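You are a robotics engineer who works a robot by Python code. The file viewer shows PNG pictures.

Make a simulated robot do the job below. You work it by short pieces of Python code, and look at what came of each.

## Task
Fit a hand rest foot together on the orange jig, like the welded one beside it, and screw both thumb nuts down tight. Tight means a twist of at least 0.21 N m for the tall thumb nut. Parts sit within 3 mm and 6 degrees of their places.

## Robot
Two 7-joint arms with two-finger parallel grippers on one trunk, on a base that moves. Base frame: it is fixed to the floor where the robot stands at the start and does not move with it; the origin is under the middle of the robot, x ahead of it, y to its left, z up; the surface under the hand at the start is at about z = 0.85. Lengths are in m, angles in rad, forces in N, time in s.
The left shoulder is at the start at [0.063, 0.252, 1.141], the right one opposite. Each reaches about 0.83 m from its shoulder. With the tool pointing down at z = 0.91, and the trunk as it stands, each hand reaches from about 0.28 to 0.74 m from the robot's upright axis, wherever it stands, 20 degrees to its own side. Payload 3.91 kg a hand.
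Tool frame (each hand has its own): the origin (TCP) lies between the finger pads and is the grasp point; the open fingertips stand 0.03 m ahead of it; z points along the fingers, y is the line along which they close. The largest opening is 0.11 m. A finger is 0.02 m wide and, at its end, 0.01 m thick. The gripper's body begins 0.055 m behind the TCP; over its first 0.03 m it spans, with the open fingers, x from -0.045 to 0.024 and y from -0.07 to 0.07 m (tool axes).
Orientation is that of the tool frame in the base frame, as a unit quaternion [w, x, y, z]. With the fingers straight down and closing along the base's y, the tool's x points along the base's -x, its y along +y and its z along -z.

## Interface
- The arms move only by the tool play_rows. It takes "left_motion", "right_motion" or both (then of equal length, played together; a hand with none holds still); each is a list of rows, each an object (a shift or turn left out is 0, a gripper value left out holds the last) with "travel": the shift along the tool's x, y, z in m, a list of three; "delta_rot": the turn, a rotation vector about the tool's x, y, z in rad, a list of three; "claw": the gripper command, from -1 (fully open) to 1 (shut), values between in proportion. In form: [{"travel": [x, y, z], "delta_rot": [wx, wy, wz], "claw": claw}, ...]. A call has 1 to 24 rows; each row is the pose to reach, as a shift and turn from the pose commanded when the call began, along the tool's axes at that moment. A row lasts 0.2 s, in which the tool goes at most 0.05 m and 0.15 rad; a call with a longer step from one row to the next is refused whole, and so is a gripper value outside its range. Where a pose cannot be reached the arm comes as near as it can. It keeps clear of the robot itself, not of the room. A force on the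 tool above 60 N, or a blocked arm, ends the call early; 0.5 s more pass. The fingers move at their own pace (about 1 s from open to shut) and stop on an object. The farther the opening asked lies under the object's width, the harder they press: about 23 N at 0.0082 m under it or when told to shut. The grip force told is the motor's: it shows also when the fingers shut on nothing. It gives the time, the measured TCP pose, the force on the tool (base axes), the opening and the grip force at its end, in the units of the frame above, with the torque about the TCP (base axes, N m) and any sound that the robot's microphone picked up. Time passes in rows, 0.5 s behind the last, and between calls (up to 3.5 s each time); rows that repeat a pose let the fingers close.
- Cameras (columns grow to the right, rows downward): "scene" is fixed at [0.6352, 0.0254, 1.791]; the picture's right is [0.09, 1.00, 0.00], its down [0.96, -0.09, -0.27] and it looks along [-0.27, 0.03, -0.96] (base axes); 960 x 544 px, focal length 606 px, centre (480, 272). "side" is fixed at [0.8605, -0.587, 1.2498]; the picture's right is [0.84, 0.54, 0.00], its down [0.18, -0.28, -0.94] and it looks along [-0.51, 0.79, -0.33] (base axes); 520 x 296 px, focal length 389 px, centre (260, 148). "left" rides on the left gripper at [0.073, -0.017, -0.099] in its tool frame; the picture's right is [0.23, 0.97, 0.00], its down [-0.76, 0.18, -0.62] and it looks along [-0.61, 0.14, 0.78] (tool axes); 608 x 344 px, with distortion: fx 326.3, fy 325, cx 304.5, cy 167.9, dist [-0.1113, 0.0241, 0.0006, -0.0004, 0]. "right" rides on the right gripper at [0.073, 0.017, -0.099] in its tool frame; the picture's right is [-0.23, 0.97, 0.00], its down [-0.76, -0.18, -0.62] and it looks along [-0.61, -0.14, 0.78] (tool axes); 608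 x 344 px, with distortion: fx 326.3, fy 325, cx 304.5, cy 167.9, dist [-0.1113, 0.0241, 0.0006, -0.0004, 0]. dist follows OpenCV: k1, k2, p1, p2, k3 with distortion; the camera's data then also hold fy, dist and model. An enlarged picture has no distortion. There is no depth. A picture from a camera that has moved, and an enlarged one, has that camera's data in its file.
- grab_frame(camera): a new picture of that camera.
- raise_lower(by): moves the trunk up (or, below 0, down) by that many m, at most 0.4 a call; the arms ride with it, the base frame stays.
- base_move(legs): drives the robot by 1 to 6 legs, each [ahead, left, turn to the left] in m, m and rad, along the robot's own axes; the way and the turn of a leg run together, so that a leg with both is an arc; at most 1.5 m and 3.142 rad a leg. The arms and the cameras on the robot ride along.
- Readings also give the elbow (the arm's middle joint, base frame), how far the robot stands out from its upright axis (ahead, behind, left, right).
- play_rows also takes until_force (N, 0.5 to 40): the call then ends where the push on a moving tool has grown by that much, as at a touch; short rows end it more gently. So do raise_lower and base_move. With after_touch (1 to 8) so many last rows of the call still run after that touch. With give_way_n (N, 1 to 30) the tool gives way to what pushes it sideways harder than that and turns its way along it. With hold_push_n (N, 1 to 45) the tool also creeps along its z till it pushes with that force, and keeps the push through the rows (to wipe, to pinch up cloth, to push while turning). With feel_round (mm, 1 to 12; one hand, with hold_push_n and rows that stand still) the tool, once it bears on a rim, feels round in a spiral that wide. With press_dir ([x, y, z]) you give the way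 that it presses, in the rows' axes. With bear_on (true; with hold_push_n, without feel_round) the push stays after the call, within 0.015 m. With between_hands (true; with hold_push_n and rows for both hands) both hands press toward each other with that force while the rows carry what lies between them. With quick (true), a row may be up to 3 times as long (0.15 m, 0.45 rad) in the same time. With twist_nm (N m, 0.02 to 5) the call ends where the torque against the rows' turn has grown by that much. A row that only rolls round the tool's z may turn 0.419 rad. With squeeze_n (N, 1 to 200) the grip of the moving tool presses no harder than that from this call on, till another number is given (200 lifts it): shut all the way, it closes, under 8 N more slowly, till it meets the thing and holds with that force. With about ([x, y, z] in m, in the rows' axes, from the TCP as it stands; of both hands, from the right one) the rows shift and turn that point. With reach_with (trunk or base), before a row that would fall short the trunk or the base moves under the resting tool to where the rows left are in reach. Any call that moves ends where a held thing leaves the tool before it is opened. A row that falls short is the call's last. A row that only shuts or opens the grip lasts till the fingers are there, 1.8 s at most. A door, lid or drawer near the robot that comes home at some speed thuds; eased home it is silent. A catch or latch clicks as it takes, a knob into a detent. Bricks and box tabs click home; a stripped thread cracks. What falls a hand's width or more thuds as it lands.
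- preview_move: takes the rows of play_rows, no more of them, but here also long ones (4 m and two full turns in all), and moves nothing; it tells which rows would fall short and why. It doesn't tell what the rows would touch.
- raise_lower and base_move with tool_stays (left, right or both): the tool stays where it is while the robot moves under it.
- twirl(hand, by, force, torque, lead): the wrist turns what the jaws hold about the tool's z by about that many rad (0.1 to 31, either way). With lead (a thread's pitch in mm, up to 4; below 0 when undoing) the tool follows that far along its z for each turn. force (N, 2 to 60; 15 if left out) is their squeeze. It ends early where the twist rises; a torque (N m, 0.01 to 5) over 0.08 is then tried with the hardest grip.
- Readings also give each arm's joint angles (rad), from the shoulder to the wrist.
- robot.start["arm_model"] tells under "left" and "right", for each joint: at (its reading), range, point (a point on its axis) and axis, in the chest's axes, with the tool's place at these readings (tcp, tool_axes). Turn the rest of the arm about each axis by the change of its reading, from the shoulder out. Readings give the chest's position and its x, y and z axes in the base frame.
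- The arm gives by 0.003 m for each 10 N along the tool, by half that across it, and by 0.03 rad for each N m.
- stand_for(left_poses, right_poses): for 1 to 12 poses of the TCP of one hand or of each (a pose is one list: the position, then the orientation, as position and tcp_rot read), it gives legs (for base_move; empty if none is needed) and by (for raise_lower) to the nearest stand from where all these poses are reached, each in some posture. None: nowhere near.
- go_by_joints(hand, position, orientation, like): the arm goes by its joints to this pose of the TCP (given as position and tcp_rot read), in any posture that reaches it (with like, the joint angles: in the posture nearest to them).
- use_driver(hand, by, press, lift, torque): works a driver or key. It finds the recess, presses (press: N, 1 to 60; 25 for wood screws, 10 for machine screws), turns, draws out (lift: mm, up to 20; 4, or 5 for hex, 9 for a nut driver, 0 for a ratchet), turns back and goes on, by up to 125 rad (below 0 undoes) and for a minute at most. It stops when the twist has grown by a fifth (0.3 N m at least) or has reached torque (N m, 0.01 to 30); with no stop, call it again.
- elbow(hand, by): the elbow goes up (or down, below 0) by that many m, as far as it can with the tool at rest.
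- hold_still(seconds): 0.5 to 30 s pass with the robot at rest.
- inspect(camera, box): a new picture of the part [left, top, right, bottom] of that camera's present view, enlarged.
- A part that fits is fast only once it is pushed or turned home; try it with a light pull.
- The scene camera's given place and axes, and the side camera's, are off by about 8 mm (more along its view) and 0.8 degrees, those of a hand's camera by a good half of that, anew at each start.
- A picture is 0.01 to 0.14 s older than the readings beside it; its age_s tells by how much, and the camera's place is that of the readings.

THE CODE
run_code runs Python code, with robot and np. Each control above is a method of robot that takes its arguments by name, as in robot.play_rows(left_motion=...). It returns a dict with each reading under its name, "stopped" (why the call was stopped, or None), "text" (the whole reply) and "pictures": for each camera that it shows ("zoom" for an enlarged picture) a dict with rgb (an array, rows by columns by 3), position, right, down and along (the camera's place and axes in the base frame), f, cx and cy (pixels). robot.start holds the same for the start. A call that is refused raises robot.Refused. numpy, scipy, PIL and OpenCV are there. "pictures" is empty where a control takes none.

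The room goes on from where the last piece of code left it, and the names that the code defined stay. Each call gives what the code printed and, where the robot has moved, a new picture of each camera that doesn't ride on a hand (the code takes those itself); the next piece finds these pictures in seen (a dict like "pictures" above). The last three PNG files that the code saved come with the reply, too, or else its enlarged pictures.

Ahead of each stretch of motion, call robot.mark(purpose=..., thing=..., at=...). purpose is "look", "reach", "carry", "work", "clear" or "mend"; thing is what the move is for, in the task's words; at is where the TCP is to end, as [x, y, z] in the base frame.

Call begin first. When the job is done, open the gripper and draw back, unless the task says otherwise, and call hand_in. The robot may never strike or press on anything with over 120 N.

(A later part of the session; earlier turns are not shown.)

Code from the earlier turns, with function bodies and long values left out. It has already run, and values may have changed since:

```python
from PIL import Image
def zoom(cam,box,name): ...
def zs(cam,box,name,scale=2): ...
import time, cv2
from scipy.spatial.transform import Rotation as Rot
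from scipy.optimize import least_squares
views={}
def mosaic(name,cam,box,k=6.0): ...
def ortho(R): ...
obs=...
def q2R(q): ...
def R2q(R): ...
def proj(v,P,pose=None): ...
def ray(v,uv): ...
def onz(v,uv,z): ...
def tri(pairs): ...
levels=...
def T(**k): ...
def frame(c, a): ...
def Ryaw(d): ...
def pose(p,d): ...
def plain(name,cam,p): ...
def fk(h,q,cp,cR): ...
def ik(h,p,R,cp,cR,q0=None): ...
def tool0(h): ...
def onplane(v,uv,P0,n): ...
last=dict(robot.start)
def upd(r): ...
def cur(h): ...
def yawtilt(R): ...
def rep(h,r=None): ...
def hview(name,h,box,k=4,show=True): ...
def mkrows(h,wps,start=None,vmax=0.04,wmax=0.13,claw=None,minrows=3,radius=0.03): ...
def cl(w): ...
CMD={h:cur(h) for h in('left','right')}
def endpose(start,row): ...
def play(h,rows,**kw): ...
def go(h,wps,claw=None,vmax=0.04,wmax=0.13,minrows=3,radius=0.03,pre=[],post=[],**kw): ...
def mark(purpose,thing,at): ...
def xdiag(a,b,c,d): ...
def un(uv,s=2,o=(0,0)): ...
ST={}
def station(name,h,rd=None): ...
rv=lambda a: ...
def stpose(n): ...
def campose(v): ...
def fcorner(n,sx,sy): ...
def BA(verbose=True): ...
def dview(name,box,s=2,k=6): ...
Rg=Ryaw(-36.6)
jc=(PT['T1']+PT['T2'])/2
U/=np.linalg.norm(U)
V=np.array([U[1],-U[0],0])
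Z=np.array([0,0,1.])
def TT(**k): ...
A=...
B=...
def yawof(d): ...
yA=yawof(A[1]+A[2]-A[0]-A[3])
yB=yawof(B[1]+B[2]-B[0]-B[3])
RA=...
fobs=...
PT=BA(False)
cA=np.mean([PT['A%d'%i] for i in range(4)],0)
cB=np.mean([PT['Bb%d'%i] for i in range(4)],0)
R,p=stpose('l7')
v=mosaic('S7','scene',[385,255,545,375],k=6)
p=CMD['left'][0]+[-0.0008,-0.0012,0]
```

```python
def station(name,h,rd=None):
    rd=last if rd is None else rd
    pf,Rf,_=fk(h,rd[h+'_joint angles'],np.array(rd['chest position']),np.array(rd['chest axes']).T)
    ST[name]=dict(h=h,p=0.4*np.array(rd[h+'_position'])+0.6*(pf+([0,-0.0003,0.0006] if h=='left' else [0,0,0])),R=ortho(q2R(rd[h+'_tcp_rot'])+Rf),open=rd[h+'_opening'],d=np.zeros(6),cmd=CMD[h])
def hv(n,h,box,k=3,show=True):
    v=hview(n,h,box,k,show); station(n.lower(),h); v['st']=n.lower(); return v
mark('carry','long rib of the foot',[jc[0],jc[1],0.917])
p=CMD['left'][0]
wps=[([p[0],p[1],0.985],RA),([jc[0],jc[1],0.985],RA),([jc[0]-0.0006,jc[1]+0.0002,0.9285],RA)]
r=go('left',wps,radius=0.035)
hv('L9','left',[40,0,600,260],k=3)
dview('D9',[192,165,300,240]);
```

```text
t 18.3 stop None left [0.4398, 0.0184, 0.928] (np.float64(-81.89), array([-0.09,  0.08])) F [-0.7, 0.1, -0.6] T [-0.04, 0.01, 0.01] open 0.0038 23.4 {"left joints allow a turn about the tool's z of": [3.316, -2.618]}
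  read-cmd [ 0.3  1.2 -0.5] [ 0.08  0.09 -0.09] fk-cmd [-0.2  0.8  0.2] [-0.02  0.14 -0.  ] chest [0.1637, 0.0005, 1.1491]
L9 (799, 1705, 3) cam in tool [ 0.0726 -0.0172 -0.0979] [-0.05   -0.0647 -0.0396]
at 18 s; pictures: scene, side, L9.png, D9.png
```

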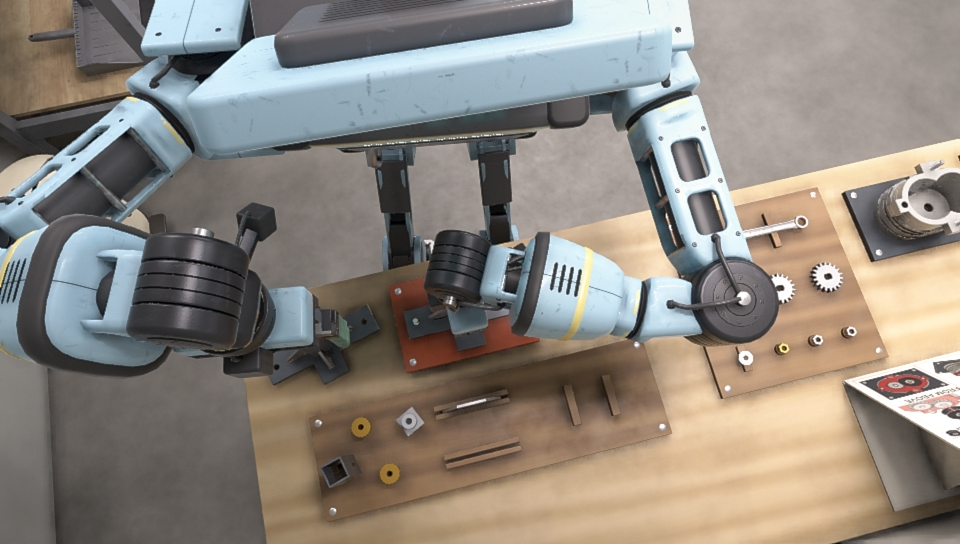

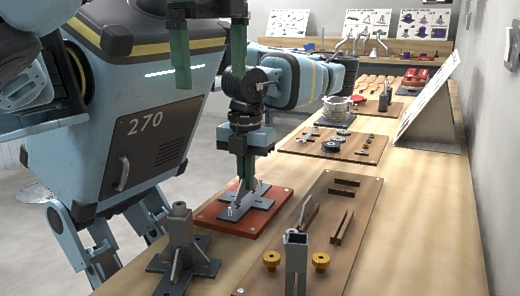

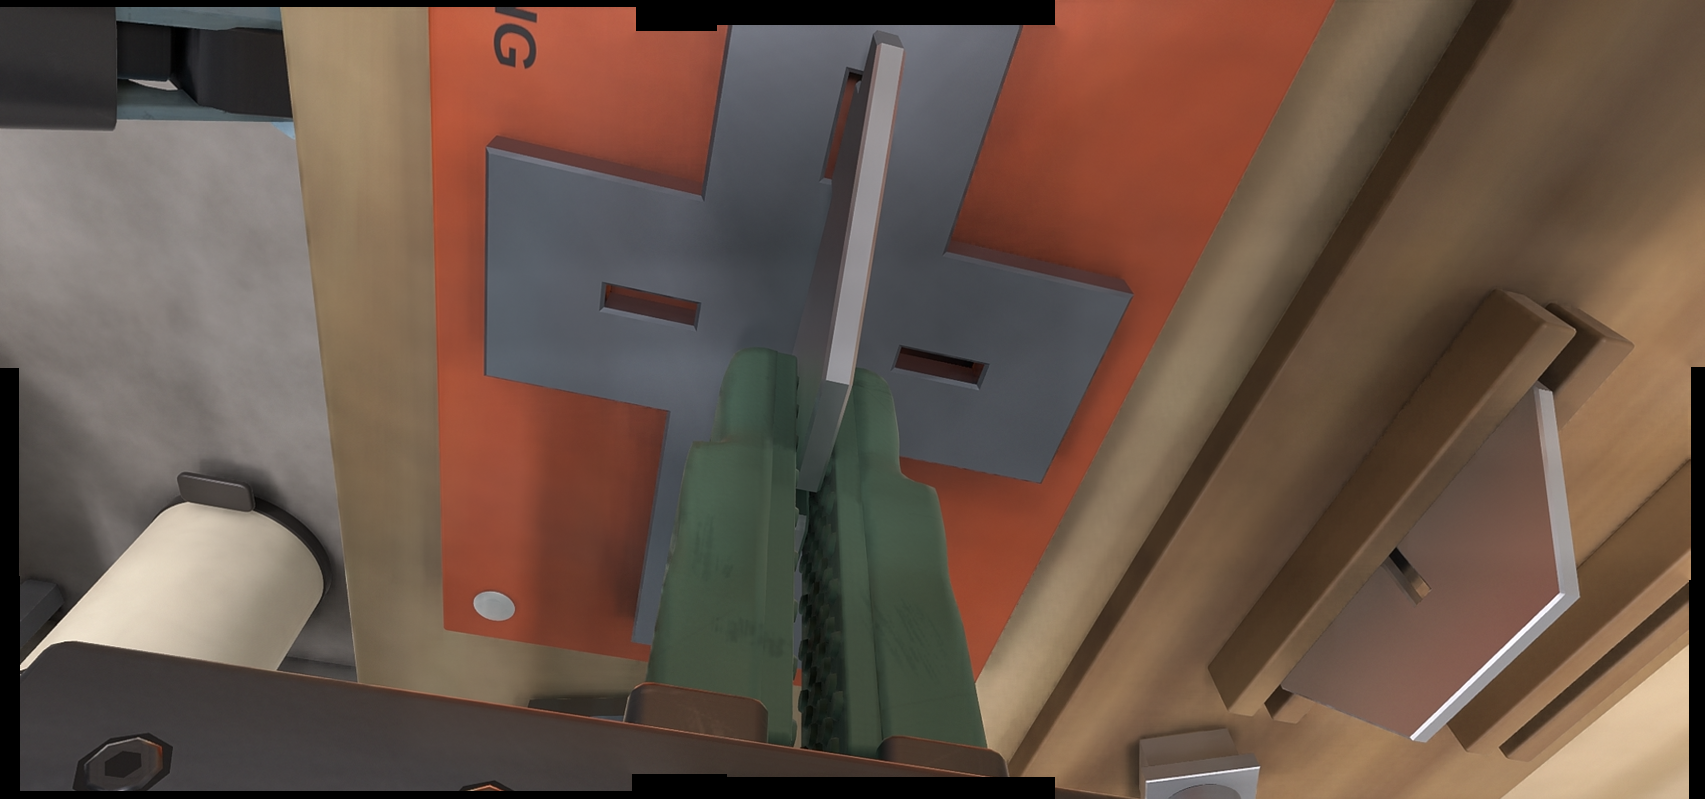

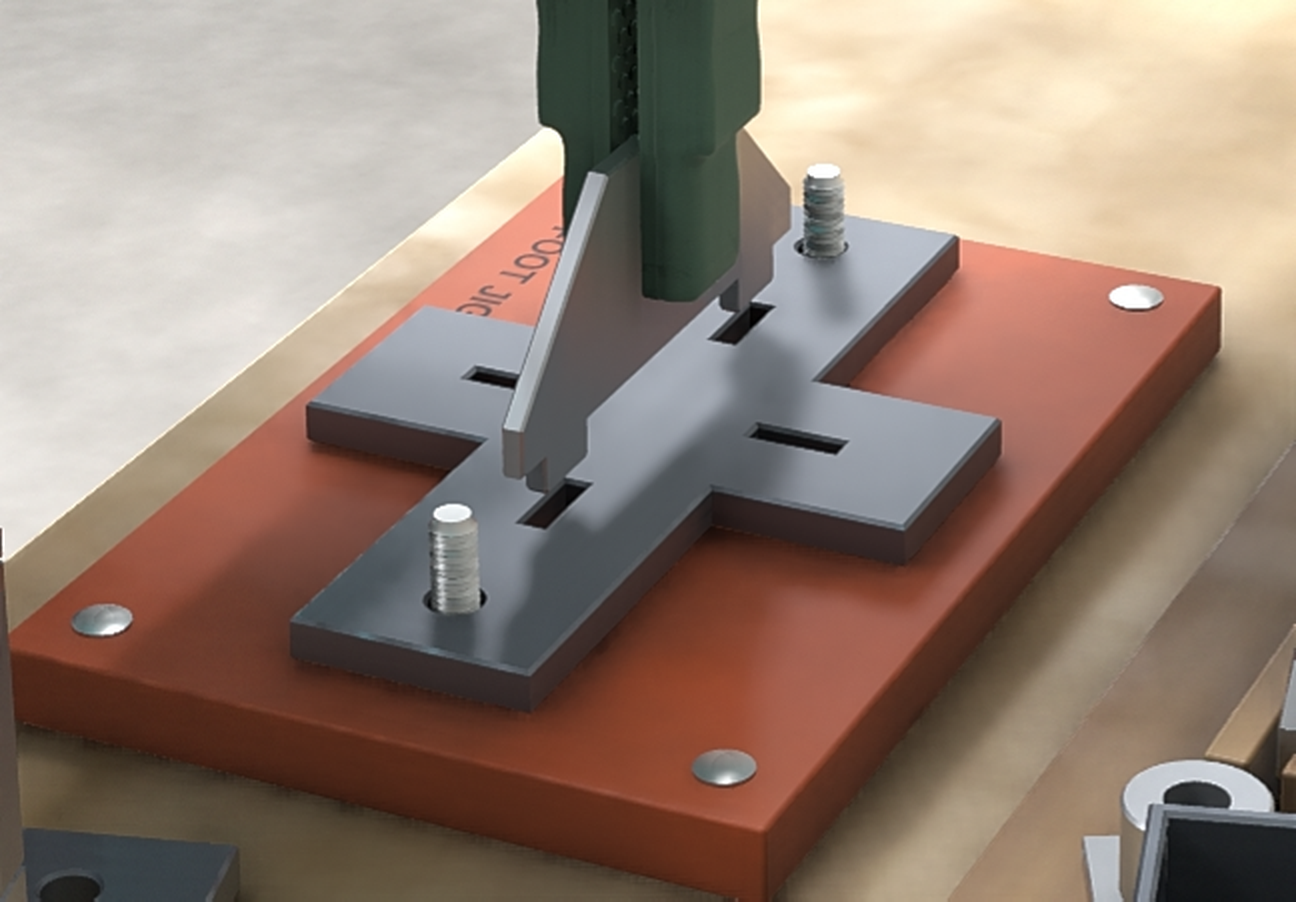

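```python
obs['L9']=dict(J1=(494,606),K3c=xdiag((603,281),(702,302),(698,330),(599,310)),K4c=xdiag((900,344),(990,363),(980,390),(891,371)),Bb1=(1561,592),Bb2=(1579,597),Bb0=(1411,738),Bb3=(1425,742))
levels.append(['K1c','K2c','K3c','K4c'])
PT=BA(False)
kc=np.mean([PT['K%dc'%i] for i in(1,2,3,4)],0); d=PT['K2c']-PT['K1c']; d2=PT['K4c']-PT['K3c']; d=d+np.array([-d2[1],d2[0],0]); kyaw=yawof(d); jc=(PT['T1']+PT['T2'])/2
print(kc,kyaw,jc,yawof(PT['T2']-PT['T1']))
def fitpart(picks,c0,yaw0,shape0=[],ssig=[],tilt=0.005,zsig=0.01):
    """picks: (view,uv,fn(shape)->(u,v,z) mm)"""
    Ry=Rot.from_euler('z',yaw0,degrees=True).as_matrix()
    def res(x):
        R=Ry@rv(x[3:6]); out=[]
        for n,uv,fn in picks:
            u,v_,z=fn(x[6:]) if callable(fn) else fn
            out.append((proj(views[n],c0+Ry@x[:3]+R@np.array([v_,u,z])/1000)[0]-uv)/0.8)
        return np.r_[np.concatenate(out),x[3:5]/tilt,x[2]/zsig,x[5]/0.5,(x[6:]-shape0)/np.array(ssig)]
    s=least_squares(res,np.r_[np.zeros(6),shape0],x_scale=np.r_[[0.001]*6,np.ones(len(shape0))]); sd=np.sqrt(np.diag(np.linalg.inv(s.jac.T@s.jac)))
    print('v,u,z mm',np.round(s.x[:3]*1000,2),np.round(sd[:3]*1000,2),'rot deg',np.round(np.degrees(s.x[3:6]),2),np.round(np.degrees(sd[3:6]),2),'shape',np.round(s.x[6:],2),'res',np.round(s.fun[:2*len(picks)]*0.8,1))
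    return c0+Ry@s.x[:3],yaw0+np.degrees(s.x[5])
top=lambda a,b:(lambda s:(a*s[0],b*s[1],0)); sh=lambda a,b:(lambda s:(a*s[2],b*s[1],-s[3]))
c,y=fitpart([('L9',(826,379),top(1,-1)),('L9',(849,384),top(1,1)),('L9',(881,43),sh(1,-1)),('L9',(903,47),sh(1,1)),
 ('D9',un((590,172)),top(-1,-1)),('D9',un((607,175)),top(-1,1)),('D9',un((504,430)),sh(-1,-1)),('D9',un((522,433)),sh(-1,1))],kc+0.053*Z,kyaw,[21,1.5,54,33],[0.2,0.3,0.3,1])
print(c-kc,y-kyaw)
```

```text
S0 {'A1': [-0.1, -1.2]} 0.32
D0 {'Bb3': [-1.5, -0.1]} 0.38
L0 {'K3': [0.1, 1.1], 'Bb2': [-1.0, -0.5]} 0.52
R0 {} 0.35
L1 {'A1': [-1.3, 0.3], 'A2': [-0.6, -1.2], 'A3': [1.1, 0.1]} 0.58
R1 {} 0.23
L2 {'K3': [-0.5, -1.2]} 0.54
L5 {} 0.14
D5 {} 0.19
L7 {'A1': [1.1, -0.7], 'A0': [-1.0, -0.5]} 0.55
S7 {} 0.25
D7j {} 0.24
L9 {} 0.45
  f L0f l0 1 1 [-1.5 -0.6]
  f L0f l0 -1 1 [-0.5 -1.9]
  f D0f l0 1 1 [ 0.9 -2.1]
  f D0f l0 -1 1 [-1.9 -0.2]
  f D2 l2 1 1 [1.5 1.1]
  f D2 l2 -1 1 [2.1 1. ]
  f D7 l7 -1 1 [-0.1 -1.8]
scene [-0.0048  0.003   0.0005 -0.0032 -0.0011  0.0001] [0.0016 0.0013 0.001  0.0012 0.0015 0.0018]
side [-0.      0.0051  0.0066 -0.0013 -0.0014 -0.0091] [0.0007 0.001  0.0009 0.0008 0.0017 0.001 ]
left [ 0.0056 -0.0018 -0.0008  0.0003 -0.0022 -0.001 ] [0.0014 0.0012 0.0009 0.0002 0.0011 0.0014]
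right [ 0.0038  0.0007 -0.0011  0.0007  0.0004  0.0036] [0.0018 0.0015 0.0011 0.0003 0.0011 0.0014]
FP [0.0097 0.0009 0.0276] [0.0001 0.0001 0.0017]
l0 [ 0.0005  0.0014  0.0012  0.0004  0.0002 -0.0006] [0.4845 0.2116 1.0999] (np.float64(-0.05), array([-0.19, -0.2 ]))
r0 [-0.0005  0.0006  0.0002 -0.0002 -0.0001 -0.0003] [ 0.3973 -0.1683  1.1862] (np.float64(0.01), array([0.08, 0.08]))
l1 [ 0.0009  0.0013  0.001  -0.0002 -0.     -0.0002] [0.6024 0.2113 1.0999] (np.float64(-0.06), array([-0.07, -0.18]))
r1 [ 0.0007  0.0006  0.     -0.0003 -0.0003  0.0004] [ 0.5158 -0.1688  1.1858] (np.float64(0.0), array([0.08, 0.15]))
l2 [ 0.0012 -0.0011 -0.0019 -0.0006 -0.      0.0008] [0.5916 0.2006 0.9348] (np.float64(-37.09), array([-0.15,  0.14]))
l5 [-0.0005  0.0007  0.0005  0.0005  0.0002 -0.0001] [0.4409 0.0168 0.9246] (np.float64(-36.55), array([-0.18,  0.26]))
l7 [-0.0021  0.0018 -0.0009  0.0003  0.0003  0.0002] [0.6514 0.0287 0.952 ] (np.float64(-81.94), array([-0.19, -0.04]))
l9 [-0.0001 -0.0007  0.0005  0.0002 -0.0003 -0.0002] [0.4397 0.0178 0.9286] (np.float64(-81.82), array([-0.08,  0.02]))
[0.4395 0.0175 0.8744] 8.346837752308796 [0.4399 0.0171 0.8905] 8.176357802100872
v,u,z mm [0.25 0.95 1.07] [0.09 0.14 0.2 ] rot deg [-0.09 -0.07  0.11] [0.23 0.18 0.15] shape [20.93  1.51 53.94 33.16] res [ 0.1  0.2  0.3 -0.1 -0.  -0.9 -0.2  0.7 -0.1  0.2 -0.7  0.1  0.6 -0.2 -0.3 -0. ]
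[0.0001 0.001  0.0541] 0.10976303899229833
at 18 s; pictures: none, as the robot has not moved
```

```python
p=CMD['left'][0]-np.r_[(c-kc)[:2],0]
r=go('left',[(p-0.002*Z,RA),(p-0.0138*Z,RA)],until_force=7,radius=0.001,vmax=0.004)
dview('D10',[192,165,300,240]);
```

```text
t 19.8 stop None left [0.4401, 0.0166, 0.9162] (np.float64(-81.89), array([-0.09,  0.08])) F [-0.8, -0.3, 3.1] T [0.05, 0.01, 0.03] open 0.0038 23.2 {"left joints allow a turn about the tool's z of": [3.491, -2.618]}
  read-cmd [0.7 0.4 1.5] [ 0.08  0.09 -0.09] fk-cmd [0.7 1.4 2.7] [-0.01  0.03  0.13] chest [0.1636, 0.0006, 1.1491]
at 20 s; pictures: scene, side, D10.png
```

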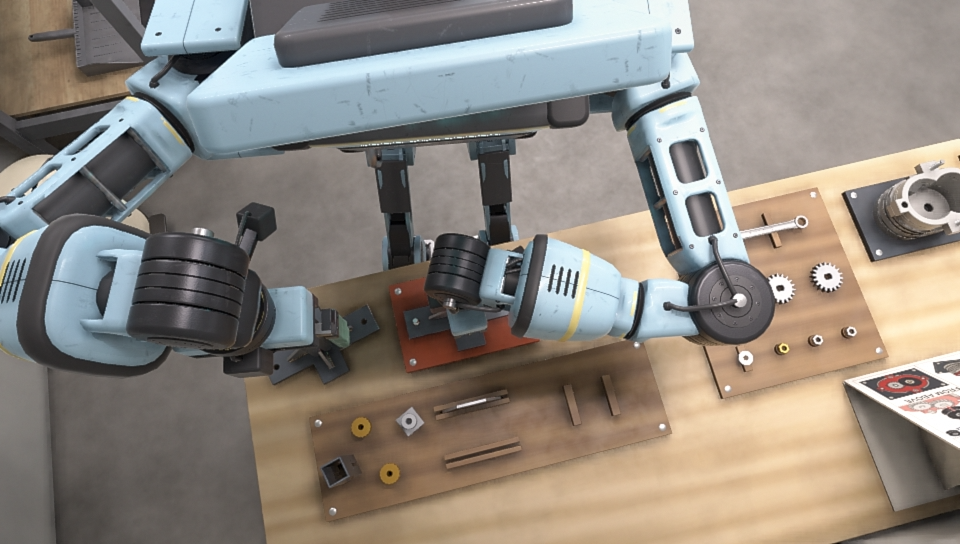

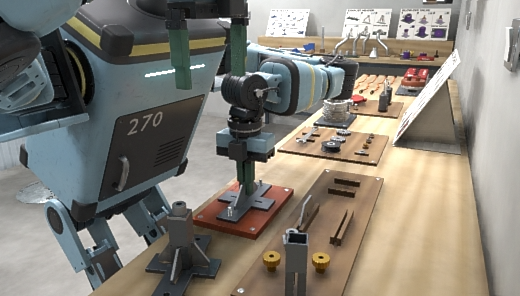

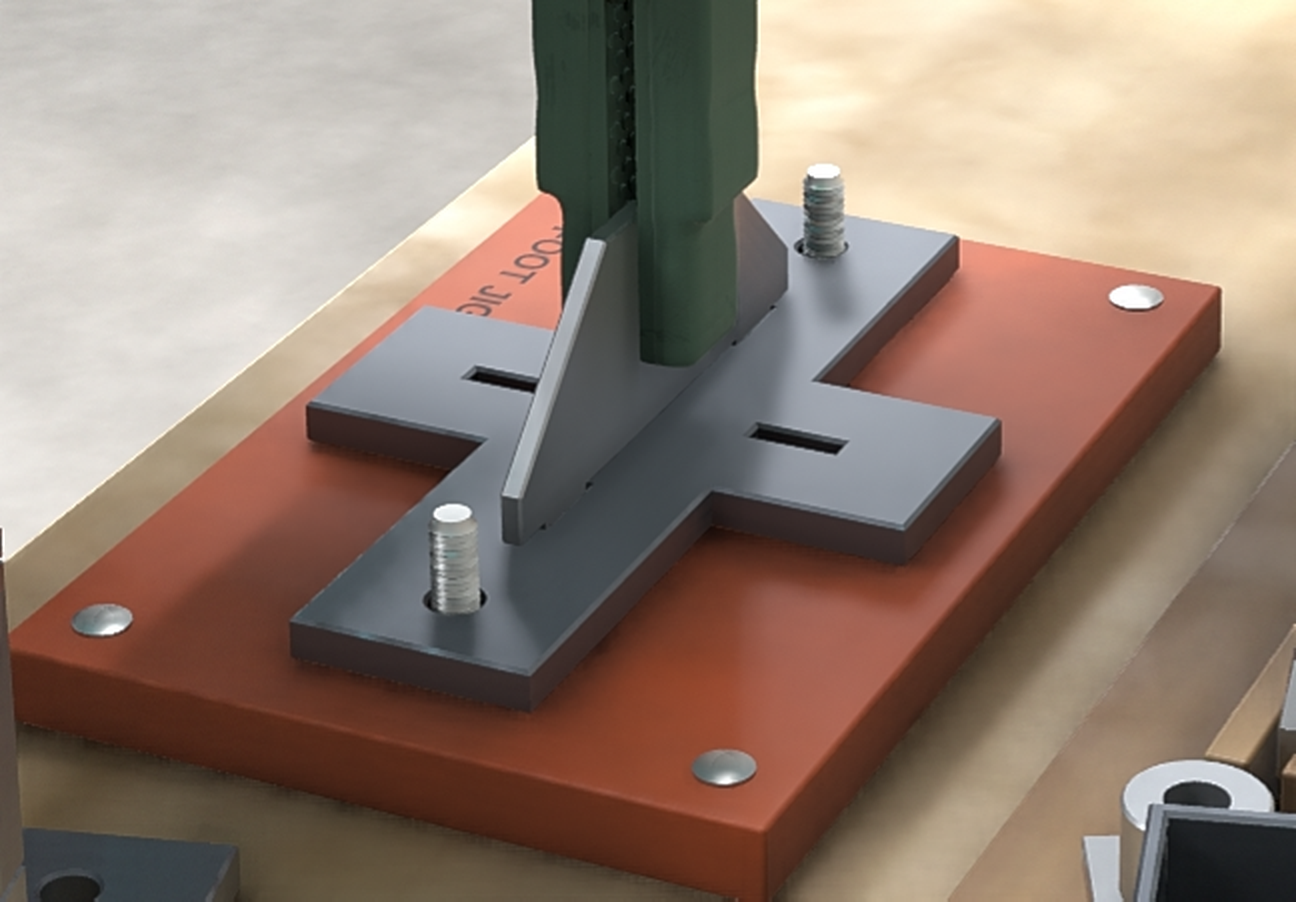

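```python
cB=np.mean([PT['Bb%d'%i] for i in range(4)],0)
g=cB-0.015*U-[0.0004,0.0010,0]; g[2]=0.9125
p=CMD['left'][0]
mark('clear','long rib of the foot',[p[0],p[1],0.965])
r=play('left',[{'claw':cl(0.02)}])
mark('reach','short rib of the foot',g)
r=go('left',[([p[0],p[1],0.968],RA),([g[0],g[1],0.968],RA),(g,RA)],radius=0.02)
hv('L11','left',[180,0,420,220],k=4)
dview('D11',[265,175,352,250]);
```

```text
t 20.8 stop None left [0.4402, 0.0166, 0.9162] (np.float64(-81.89), array([-0.09,  0.08])) F [0.2, 0.0, 0.9] T [0.01, 0.03, 0.03] open 0.02 0.0 {'left_mean force': [-0.35, -0.18, 0.02], 'right_mean force': [0.04, 0.01, 0.23], "left joints allow a turn about the tool's z of": [3.491, -2.618]}
  read-cmd [0.8 0.4 1.5] [ 0.08  0.09 -0.09] fk-cmd [0.8 1.4 2.5] [-0.01  0.04  0.13] chest [0.1638, 0.0006, 1.149]
t 22.9 stop None left [0.5828, 0.0025, 0.9107] (np.float64(-81.89), array([-0.1 ,  0.24])) F [0.0, 0.8, 0.6] T [-0.01, 0.02, 0.02] open 0.02 0.0 {"left joints allow a turn about the tool's z of": [2.967, -3.142]}
  read-cmd [-0.3  0.8 -1.8] [ 0.24  0.1  -0.09] fk-cmd [0.6 1.1 0.3] [ 0.    0.07 -0.01] chest [0.1638, 0.0005, 1.1491]
L11 (891, 998, 3) cam in tool [ 0.0711 -0.0161 -0.0984] [-0.0203 -0.1195 -0.0746]
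at 23 s; pictures: scene, side, L11.png, D11.png
```

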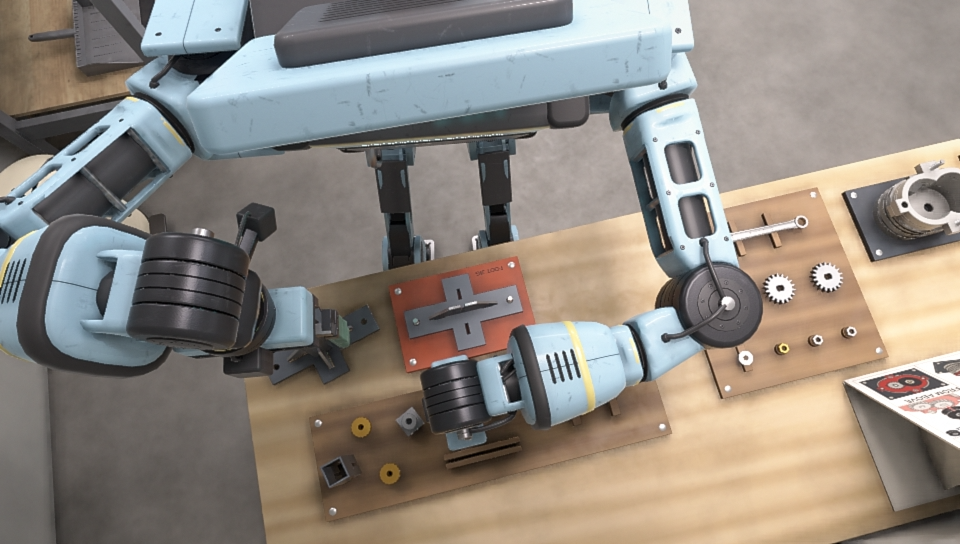

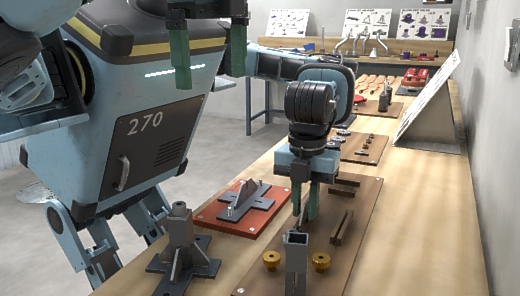

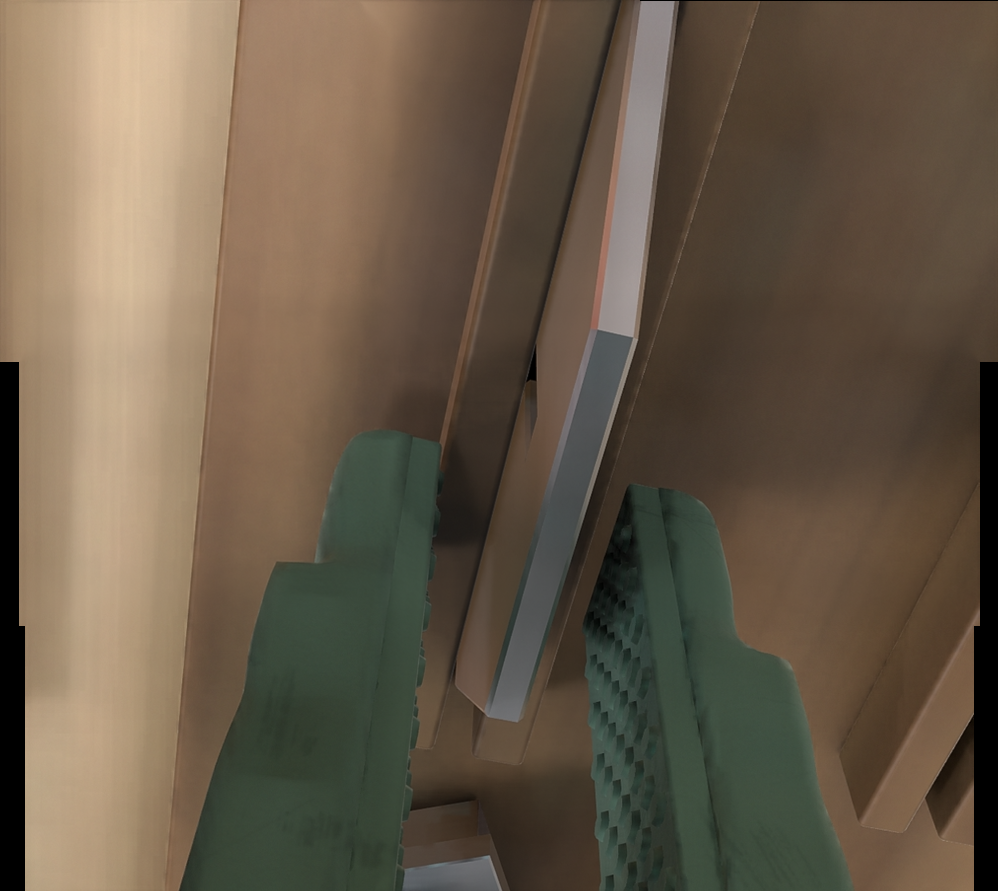

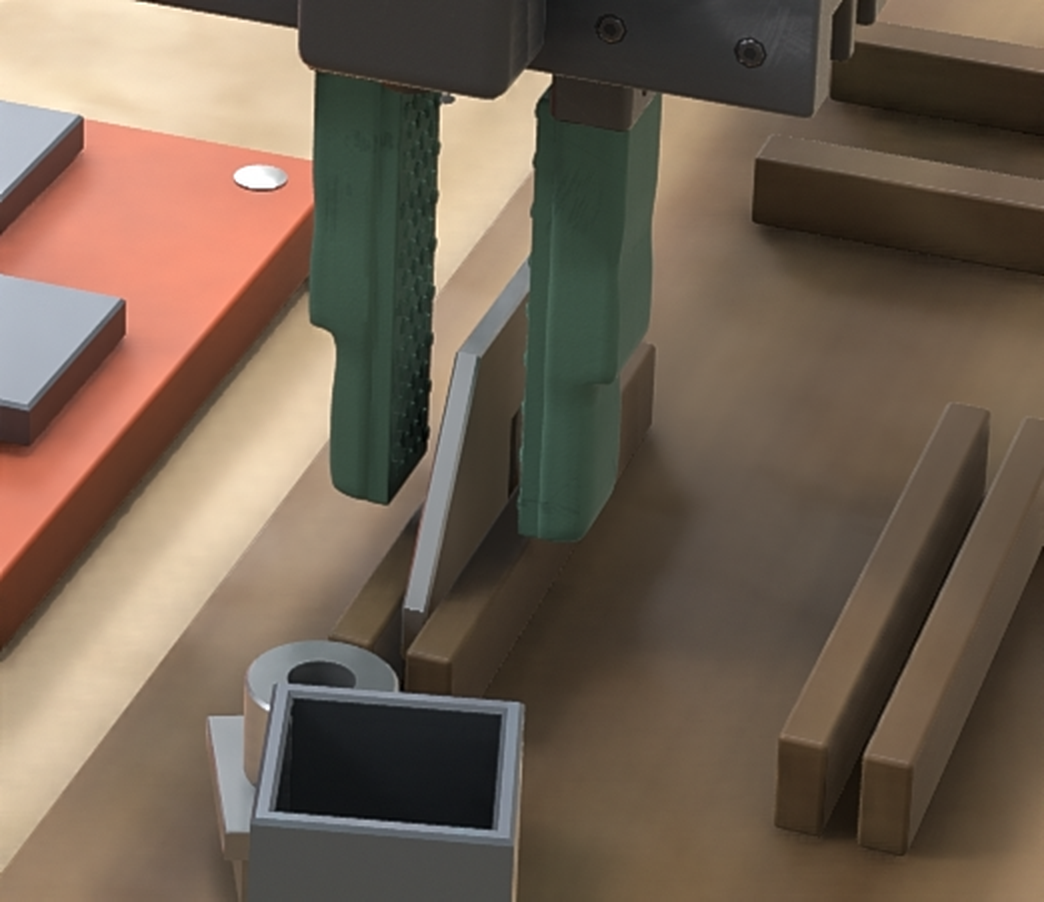

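```python
v=mosaic('S11','scene',[385,268,545,358],k=6); Image.fromarray(v['rgb']).resize((v['rgb'].shape[1]*2,v['rgb'].shape[0]*2),Image.LANCZOS).save('S11.png')
mosaic('D11j','side',[192,165,300,240],k=6)
r=play('left',[{'claw':1.0}])
RB=Ryaw(8.35); t=kc+0.015*V-[0.0003,0.0003,0]; t[2]=0.963
mark('carry','short rib of the foot',[t[0],t[1],0.917])
p=CMD['left'][0]
wps=[([p[0],p[1],0.94],RA),([p[0]-0.005,p[1],0.988],Ryaw(-70)),([t[0]+0.01,t[1],0.992],Ryaw(2)),(t,RB)]
print(robot.preview_move(left_motion=mkrows('left',wps,CMD['left'],radius=0.02))['text'])
if 0.003<last['left_opening']<0.005:
    r=go('left',wps,radius=0.02)
    hv('L12','left',[40,0,600,260],k=3)
    dview('D12',[192,150,300,240]);
```

```text
t 23.4 stop None left [0.5835, 0.0018, 0.9114] (np.float64(-81.89), array([-0.1 ,  0.24])) F [0.9, 0.6, 0.6] T [-0.02, -0.05, -0.01] open 0.0037 23.3 {'left_mean force': [0.16, 0.17, -0.26], 'right_mean force': [-0.09, 0.44, 0.22], "left joints allow a turn about the tool's z of": [2.967, -3.142]}
  read-cmd [ 0.4  0.1 -1.1] [ 0.24  0.1  -0.09] fk-cmd [0.  0.9 0.3] [-0.01  0.01 -0.01] chest [0.1639, 0.0006, 1.1491]
every row is in reach
t 26.9 stop None left [0.4542, 0.0195, 0.9622] (np.float64(8.26), array([-0.35,  0.09])) F [0.4, -0.2, -0.5] T [-0.01, -0.03, -0.02] open 0.0037 23.2 {"left joints allow a turn about the tool's z of": [4.887, -1.047]}
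  read-cmd [ 0.2  0.2 -0.8] [ 0.09  0.35 -0.09] fk-cmd [ 0.5 -1.2 -0.1] [ 0.11  0.36 -0.04] chest [0.1644, -0.0008, 1.1481]
L12 (799, 1705, 3) cam in tool [ 0.0723 -0.0186 -0.0971] [0.1101 0.078  0.0626]
at 27 s; pictures: scene, side, S11.png, L12.png, D12.png
```

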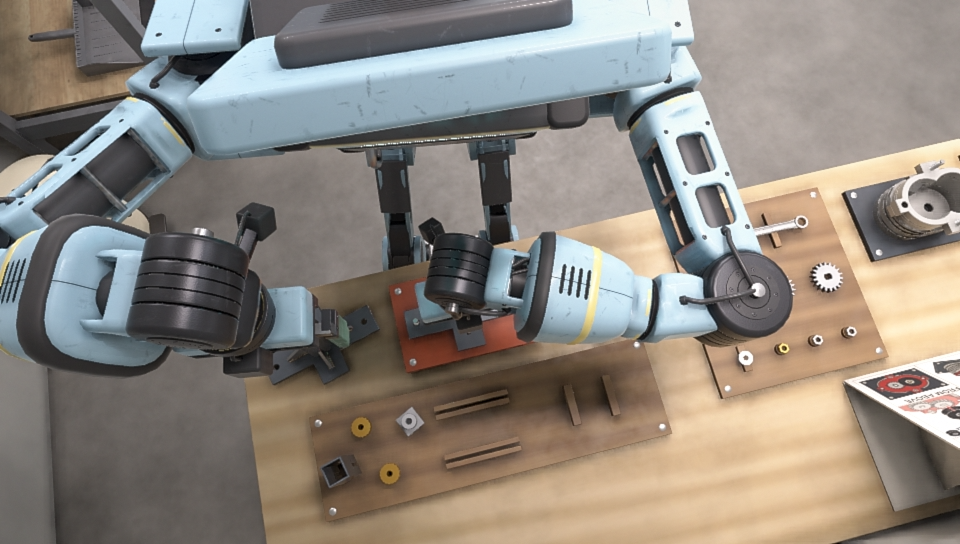

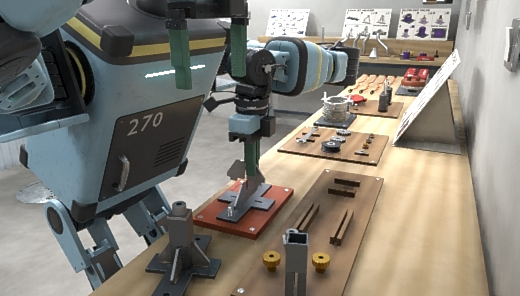

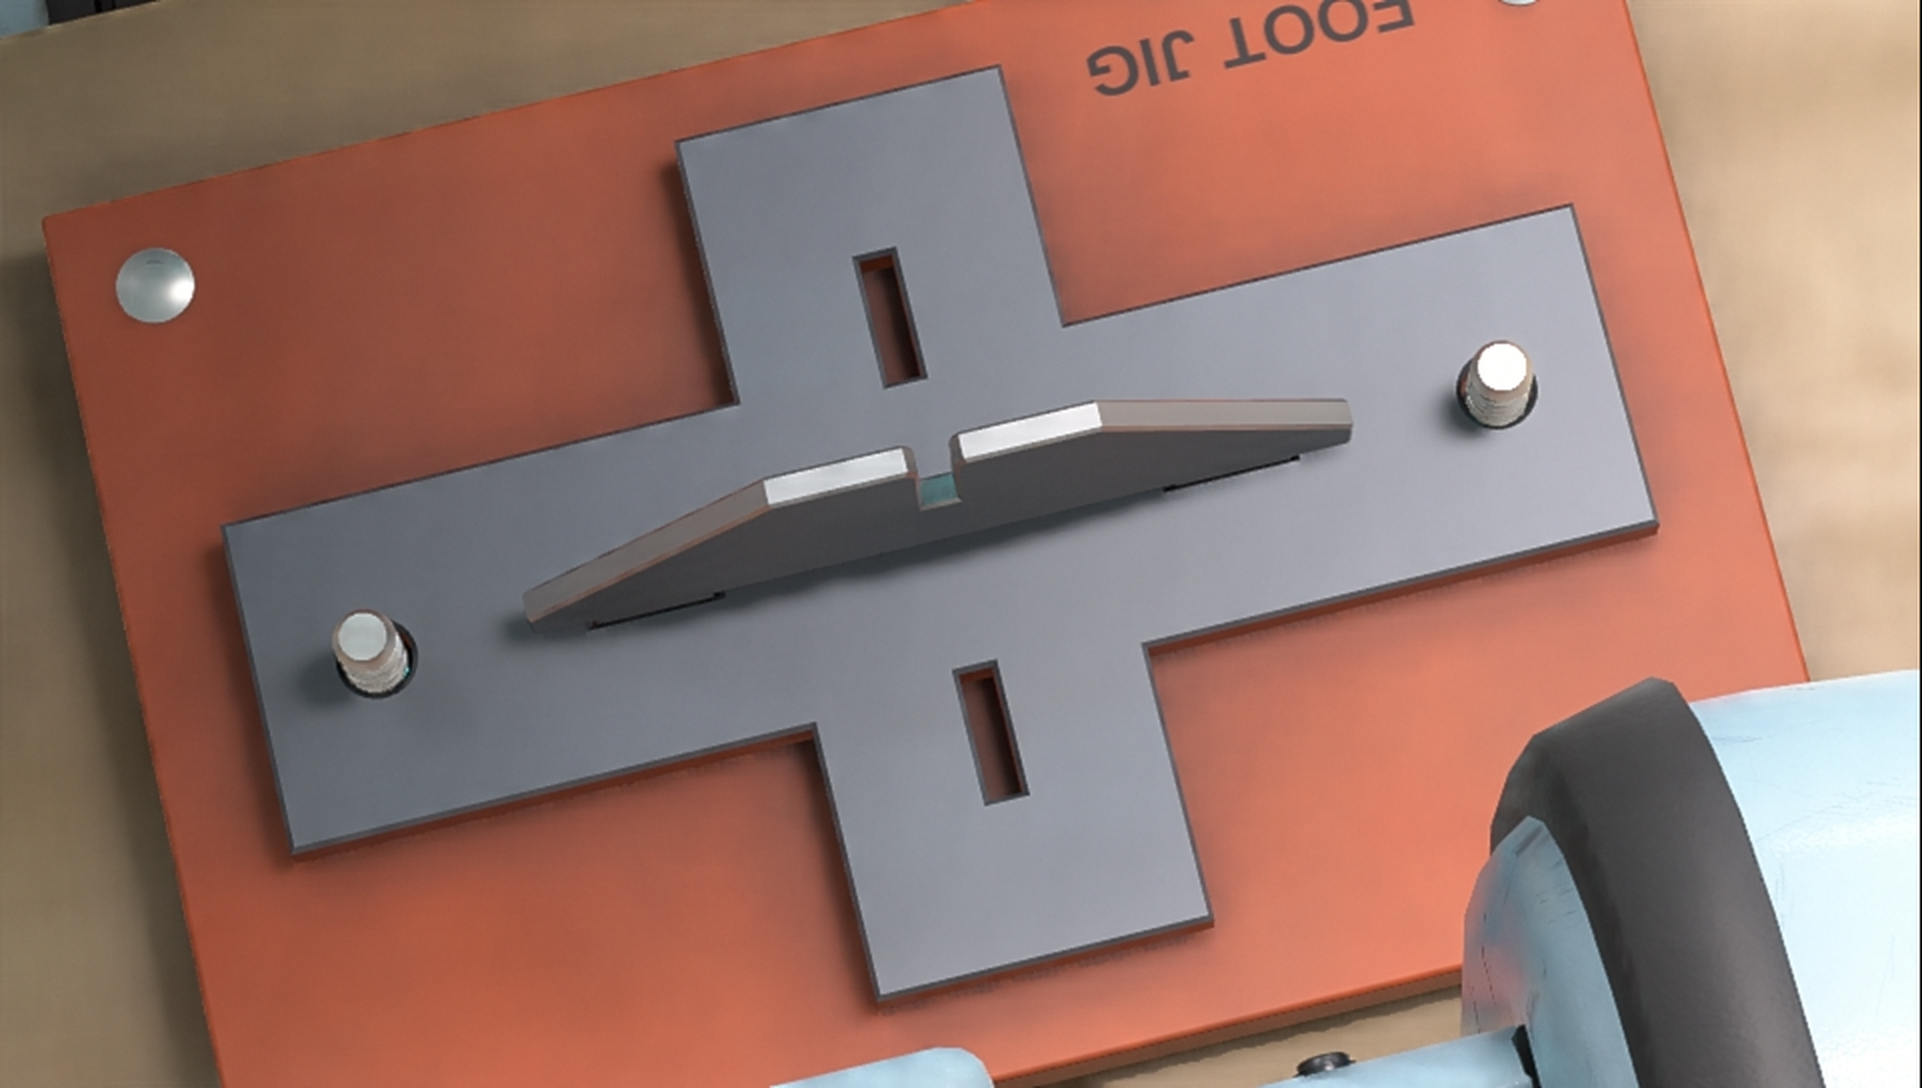

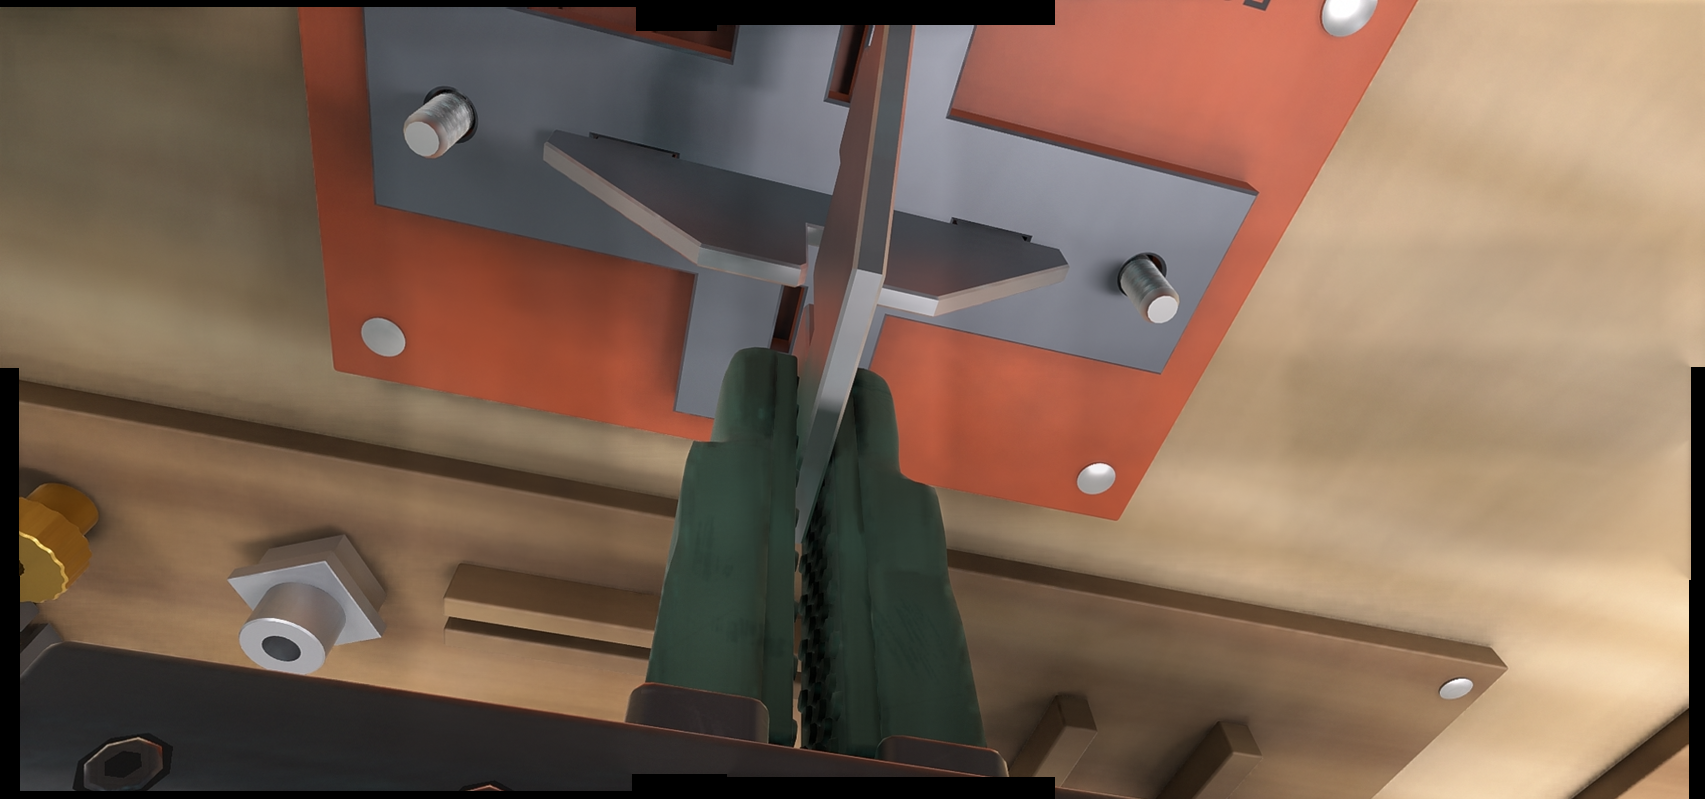

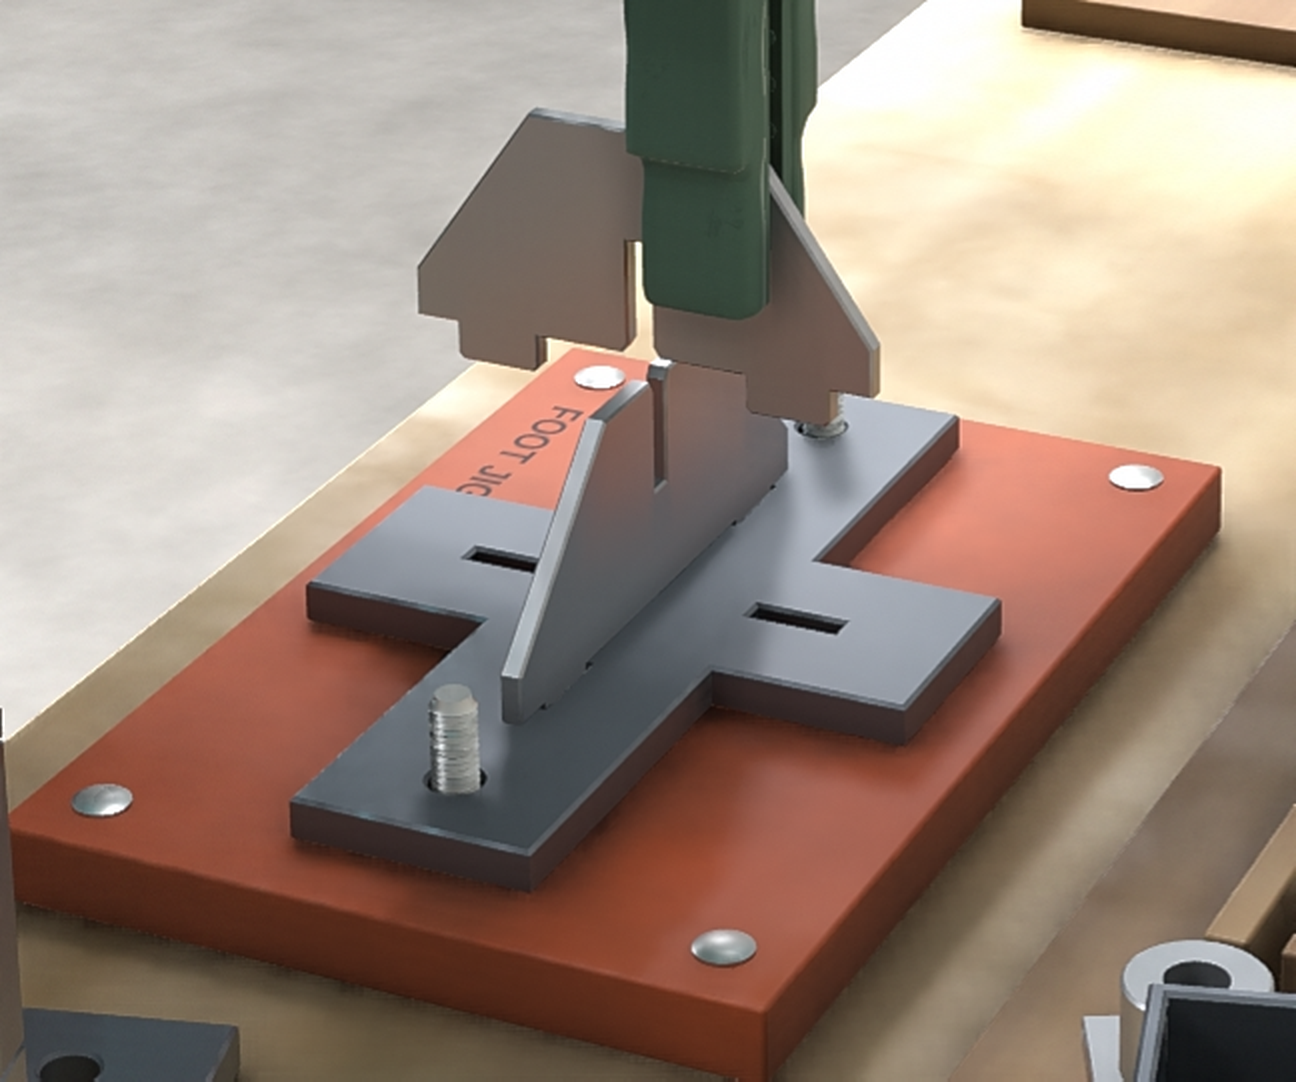

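```python
obs['L12']=dict(J4=(383,337),J3=(1096,478.3),B2=(1456,688.5),C=(281,648.5),T1=(421.5,138.7),T2=(1161.7,309.3))
PT=BA(False)
kc=np.mean([PT['K%dc'%i] for i in(1,2,3,4)],0); print(kc)
ca,ya=fitpart([('S11',un((764,480)),top(-1,-1)),('S11',un((770,504)),top(-1,1)),('S11',un((1096,402)),top(1,-1)),('S11',un((1102,426)),top(1,1)),
 ('L12',(701,246),top(-1,-1)),('L12',(698,262),top(-1,1)),('L12',(938,299),top(1,-1)),('L12',(933,315),top(1,1)),
 ('D12',un((589,419)),top(-1,-1)),('D12',un((604,422)),top(-1,1)),('D12',un((503,676)),sh(-1,-1)),('D12',un((520,679)),sh(-1,1))],kc+0.042*Z,kyaw,[21,1.5,54,33],[0.2,0.3,0.3,1],tilt=0.02)
cb,yb=fitpart([('L12',(857,269),(-1.5,-21,0)),('L12',(881,274),(1.5,-21,0)),('L12',(807,543),(1.5,21,0)),
 ('D12',un((419,313)),(-2,-43.6,-41.7)),('D12',un((868,395)),(-2,43.6,-41.7)),('D12',un((419,268)),(-2,-43.6,-33.3)),('D12',un((868,350)),(-2,43.6,-33.3)),('D12',un((530,115)),(-2,-20.8,-0.5))],kc+0.088*Z,kyaw)
R,p=stpose('l12'); print('rib in tool',R.T@(cb-p),yb,kyaw,ya,'tilt',np.degrees(R[:,2]@U),np.degrees(R[:,2]@V))
```

```text
S0 {'A1': [-0.1, -1.2]} 0.32
D0 {'Bb3': [-1.5, -0.0]} 0.37
L0 {'K3': [0.1, 1.1], 'Bb2': [-1.1, -0.5]} 0.52
R0 {} 0.36
L1 {'A1': [-1.3, 0.3], 'A2': [-0.7, -1.2], 'A3': [1.1, 0.1]} 0.59
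R1 {} 0.25
L2 {'K3': [-0.5, -1.2]} 0.54
L5 {} 0.13
D5 {} 0.18
L7 {'A1': [1.1, -0.7], 'A0': [-1.0, -0.5]} 0.56
S7 {} 0.25
D7j {} 0.23
L9 {} 0.46
L12 {} 0.23
  f L0f l0 -1 1 [-0.4 -1.9]
  f D0f l0 1 1 [ 0.9 -2.2]
  f D0f l0 -1 1 [-1.9 -0.2]
  f D2 l2 -1 1 [2.1 0.9]
  f D7 l7 -1 1 [-0.2 -2. ]
scene [-0.0048  0.0029  0.0003 -0.0034 -0.001   0.    ] [0.0016 0.0013 0.0009 0.0012 0.0015 0.0018]
side [ 0.      0.0049  0.0066 -0.0012 -0.0013 -0.0093] [0.0007 0.001  0.0008 0.0008 0.0017 0.0009]
left [ 0.0057 -0.0023 -0.001   0.0004 -0.0022 -0.0009] [0.0013 0.0011 0.0009 0.0002 0.0011 0.0014]
right [ 0.0037  0.0008 -0.0012  0.0007  0.0004  0.0036] [0.0017 0.0015 0.0011 0.0003 0.0011 0.0014]
FP [0.0097 0.0009 0.0276] [0.0001 0.0001 0.0017]
l0 [ 0.0006  0.0014  0.0014  0.0003  0.0001 -0.0006] [0.4844 0.2115 1.0999] (np.float64(-0.03), array([-0.2, -0.2]))
r0 [-0.0007  0.0007  0.0003 -0.0002 -0.0002 -0.0002] [ 0.3973 -0.1684  1.1863] (np.float64(0.02), array([0.07, 0.08]))
l1 [ 0.0008  0.0014  0.0012 -0.0002 -0.0001 -0.0002] [0.6024 0.2112 1.0999] (np.float64(-0.04), array([-0.08, -0.18]))
r1 [ 0.0005  0.0005  0.0001 -0.0003 -0.0004  0.0005] [ 0.5158 -0.1689  1.1859] (np.float64(0.0), array([0.08, 0.14]))
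l2 [ 0.0012 -0.0012 -0.0017 -0.0006 -0.0001  0.0008] [0.5916 0.2005 0.9348] (np.float64(-37.08), array([-0.15,  0.14]))
l5 [-0.0005  0.0005  0.0008  0.0005  0.0001 -0.    ] [0.4409 0.0167 0.9247] (np.float64(-36.53), array([-0.18,  0.26]))
l7 [-0.0022  0.0016 -0.0005  0.0003  0.0001  0.0002] [0.6514 0.0285 0.952 ] (np.float64(-81.92), array([-0.18, -0.05]))
l9 [-0.0001 -0.0008  0.0007  0.0003 -0.0004 -0.0001] [0.4397 0.0176 0.9287] (np.float64(-81.8), array([-0.07,  0.02]))
l12 [-0.0005  0.0001 -0.0015 -0.      0.0009 -0.0004] [0.4544 0.0194 0.9626] (np.float64(8.2), array([-0.36,  0.07]))
[0.4395 0.0173 0.8744]
v,u,z mm [ 0.01  0.06 -0.21] [0.06 0.06 0.15] rot deg [-0.04 -0.53 -0.19] [0.38 0.54 0.16] shape [20.9   1.5  53.95 32.81] res [ 0.6  0.1  0.3 -0.3  0.   0.2 -0.1 -0.2 -0.3 -0.1 -0.1  0.8  0.3  0.2 -0.1 -0.2 -0.9  0.5 -0.6  0.4  0.2 -0.  -0.4  0.1]
v,u,z mm [-0.62  0.22  0.11] [0.07 0.07 0.12] rot deg [0.12 0.47 1.01] [0.25 0.14 0.17] shape [] res [ 0.2 -0.2  1.2 -0.1 -1.2  1.1 -1.3  0.1  1.6  0.3 -1.9  0.8  1.7  0.3 -1.3  0.4]
rib in tool [0.0156 0.0002 0.0002] 9.352851082369906 8.346837752308796 8.156116090860568 tilt 0.1249084810941374 -0.34788547080404747
at 27 s; pictures: none, as the robot has not moved
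```

```python
def overlay(n,polys,c,yaw,name,s=4,pad=25,R=None):
    v=views[n]; Ry=Rot.from_euler('z',yaw,degrees=True).as_matrix() if R is None else R
    uvs=[proj(v,np.array([c+Ry@np.array([b,a,z])/1000 for a,b,z in pl])) for pl in polys]; al=np.vstack(uvs)
    H,W=v['rgb'].shape[:2]; x0,y0=np.maximum(al.min(0)-pad,0).astype(int); x1,y1=np.minimum(al.max(0)+pad,[W,H]).astype(int)
    im=cv2.resize(v['rgb'][y0:y1,x0:x1],None,fx=s,fy=s,interpolation=cv2.INTER_CUBIC)
    for uv in uvs:
        q=(uv-[x0,y0]+.5)*s-.5
        for a,b in zip(q,np.roll(q,-1,0)):
            for t in np.linspace(0,1,max(2,int(np.linalg.norm(b-a)/9))): cv2.circle(im,tuple(np.round((a+(b-a)*t)*16).astype(int).tolist()),16,(0,255,255),-1,cv2.LINE_AA,4)
    Image.fromarray(im).save(name); return (x0,y0)
prof=[(-21,0),(21,0),(44,-33),(44,-42),(36,-42),(36,-49),(20,-49),(20,-42),(2.5,-42),(2.5,-21),(-2.5,-21),(-2.5,-42),(-20,-42),(-20,-49),(-36,-49),(-36,-42),(-44,-42),(-44,-33)]
o1=overlay('D12',[[(-2,a,b) for a,b in prof]],cb,8.25,'a.png',s=5)
o2=overlay('L12',[[(-1.5,-21,0),(1.5,-21,0),(1.5,21,0),(-1.5,21,0)],[(-1.5,-21,0),(1.5,-21,0),(1.5,-44,-33),(-1.5,-44,-33)]],cb,8.25,'b.png',s=2,pad=60); print(o1,o2)
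```

```text
(np.int64(182), np.int64(31)) (np.int64(722), np.int64(0))
at 27 s; pictures: a.png, b.png
```

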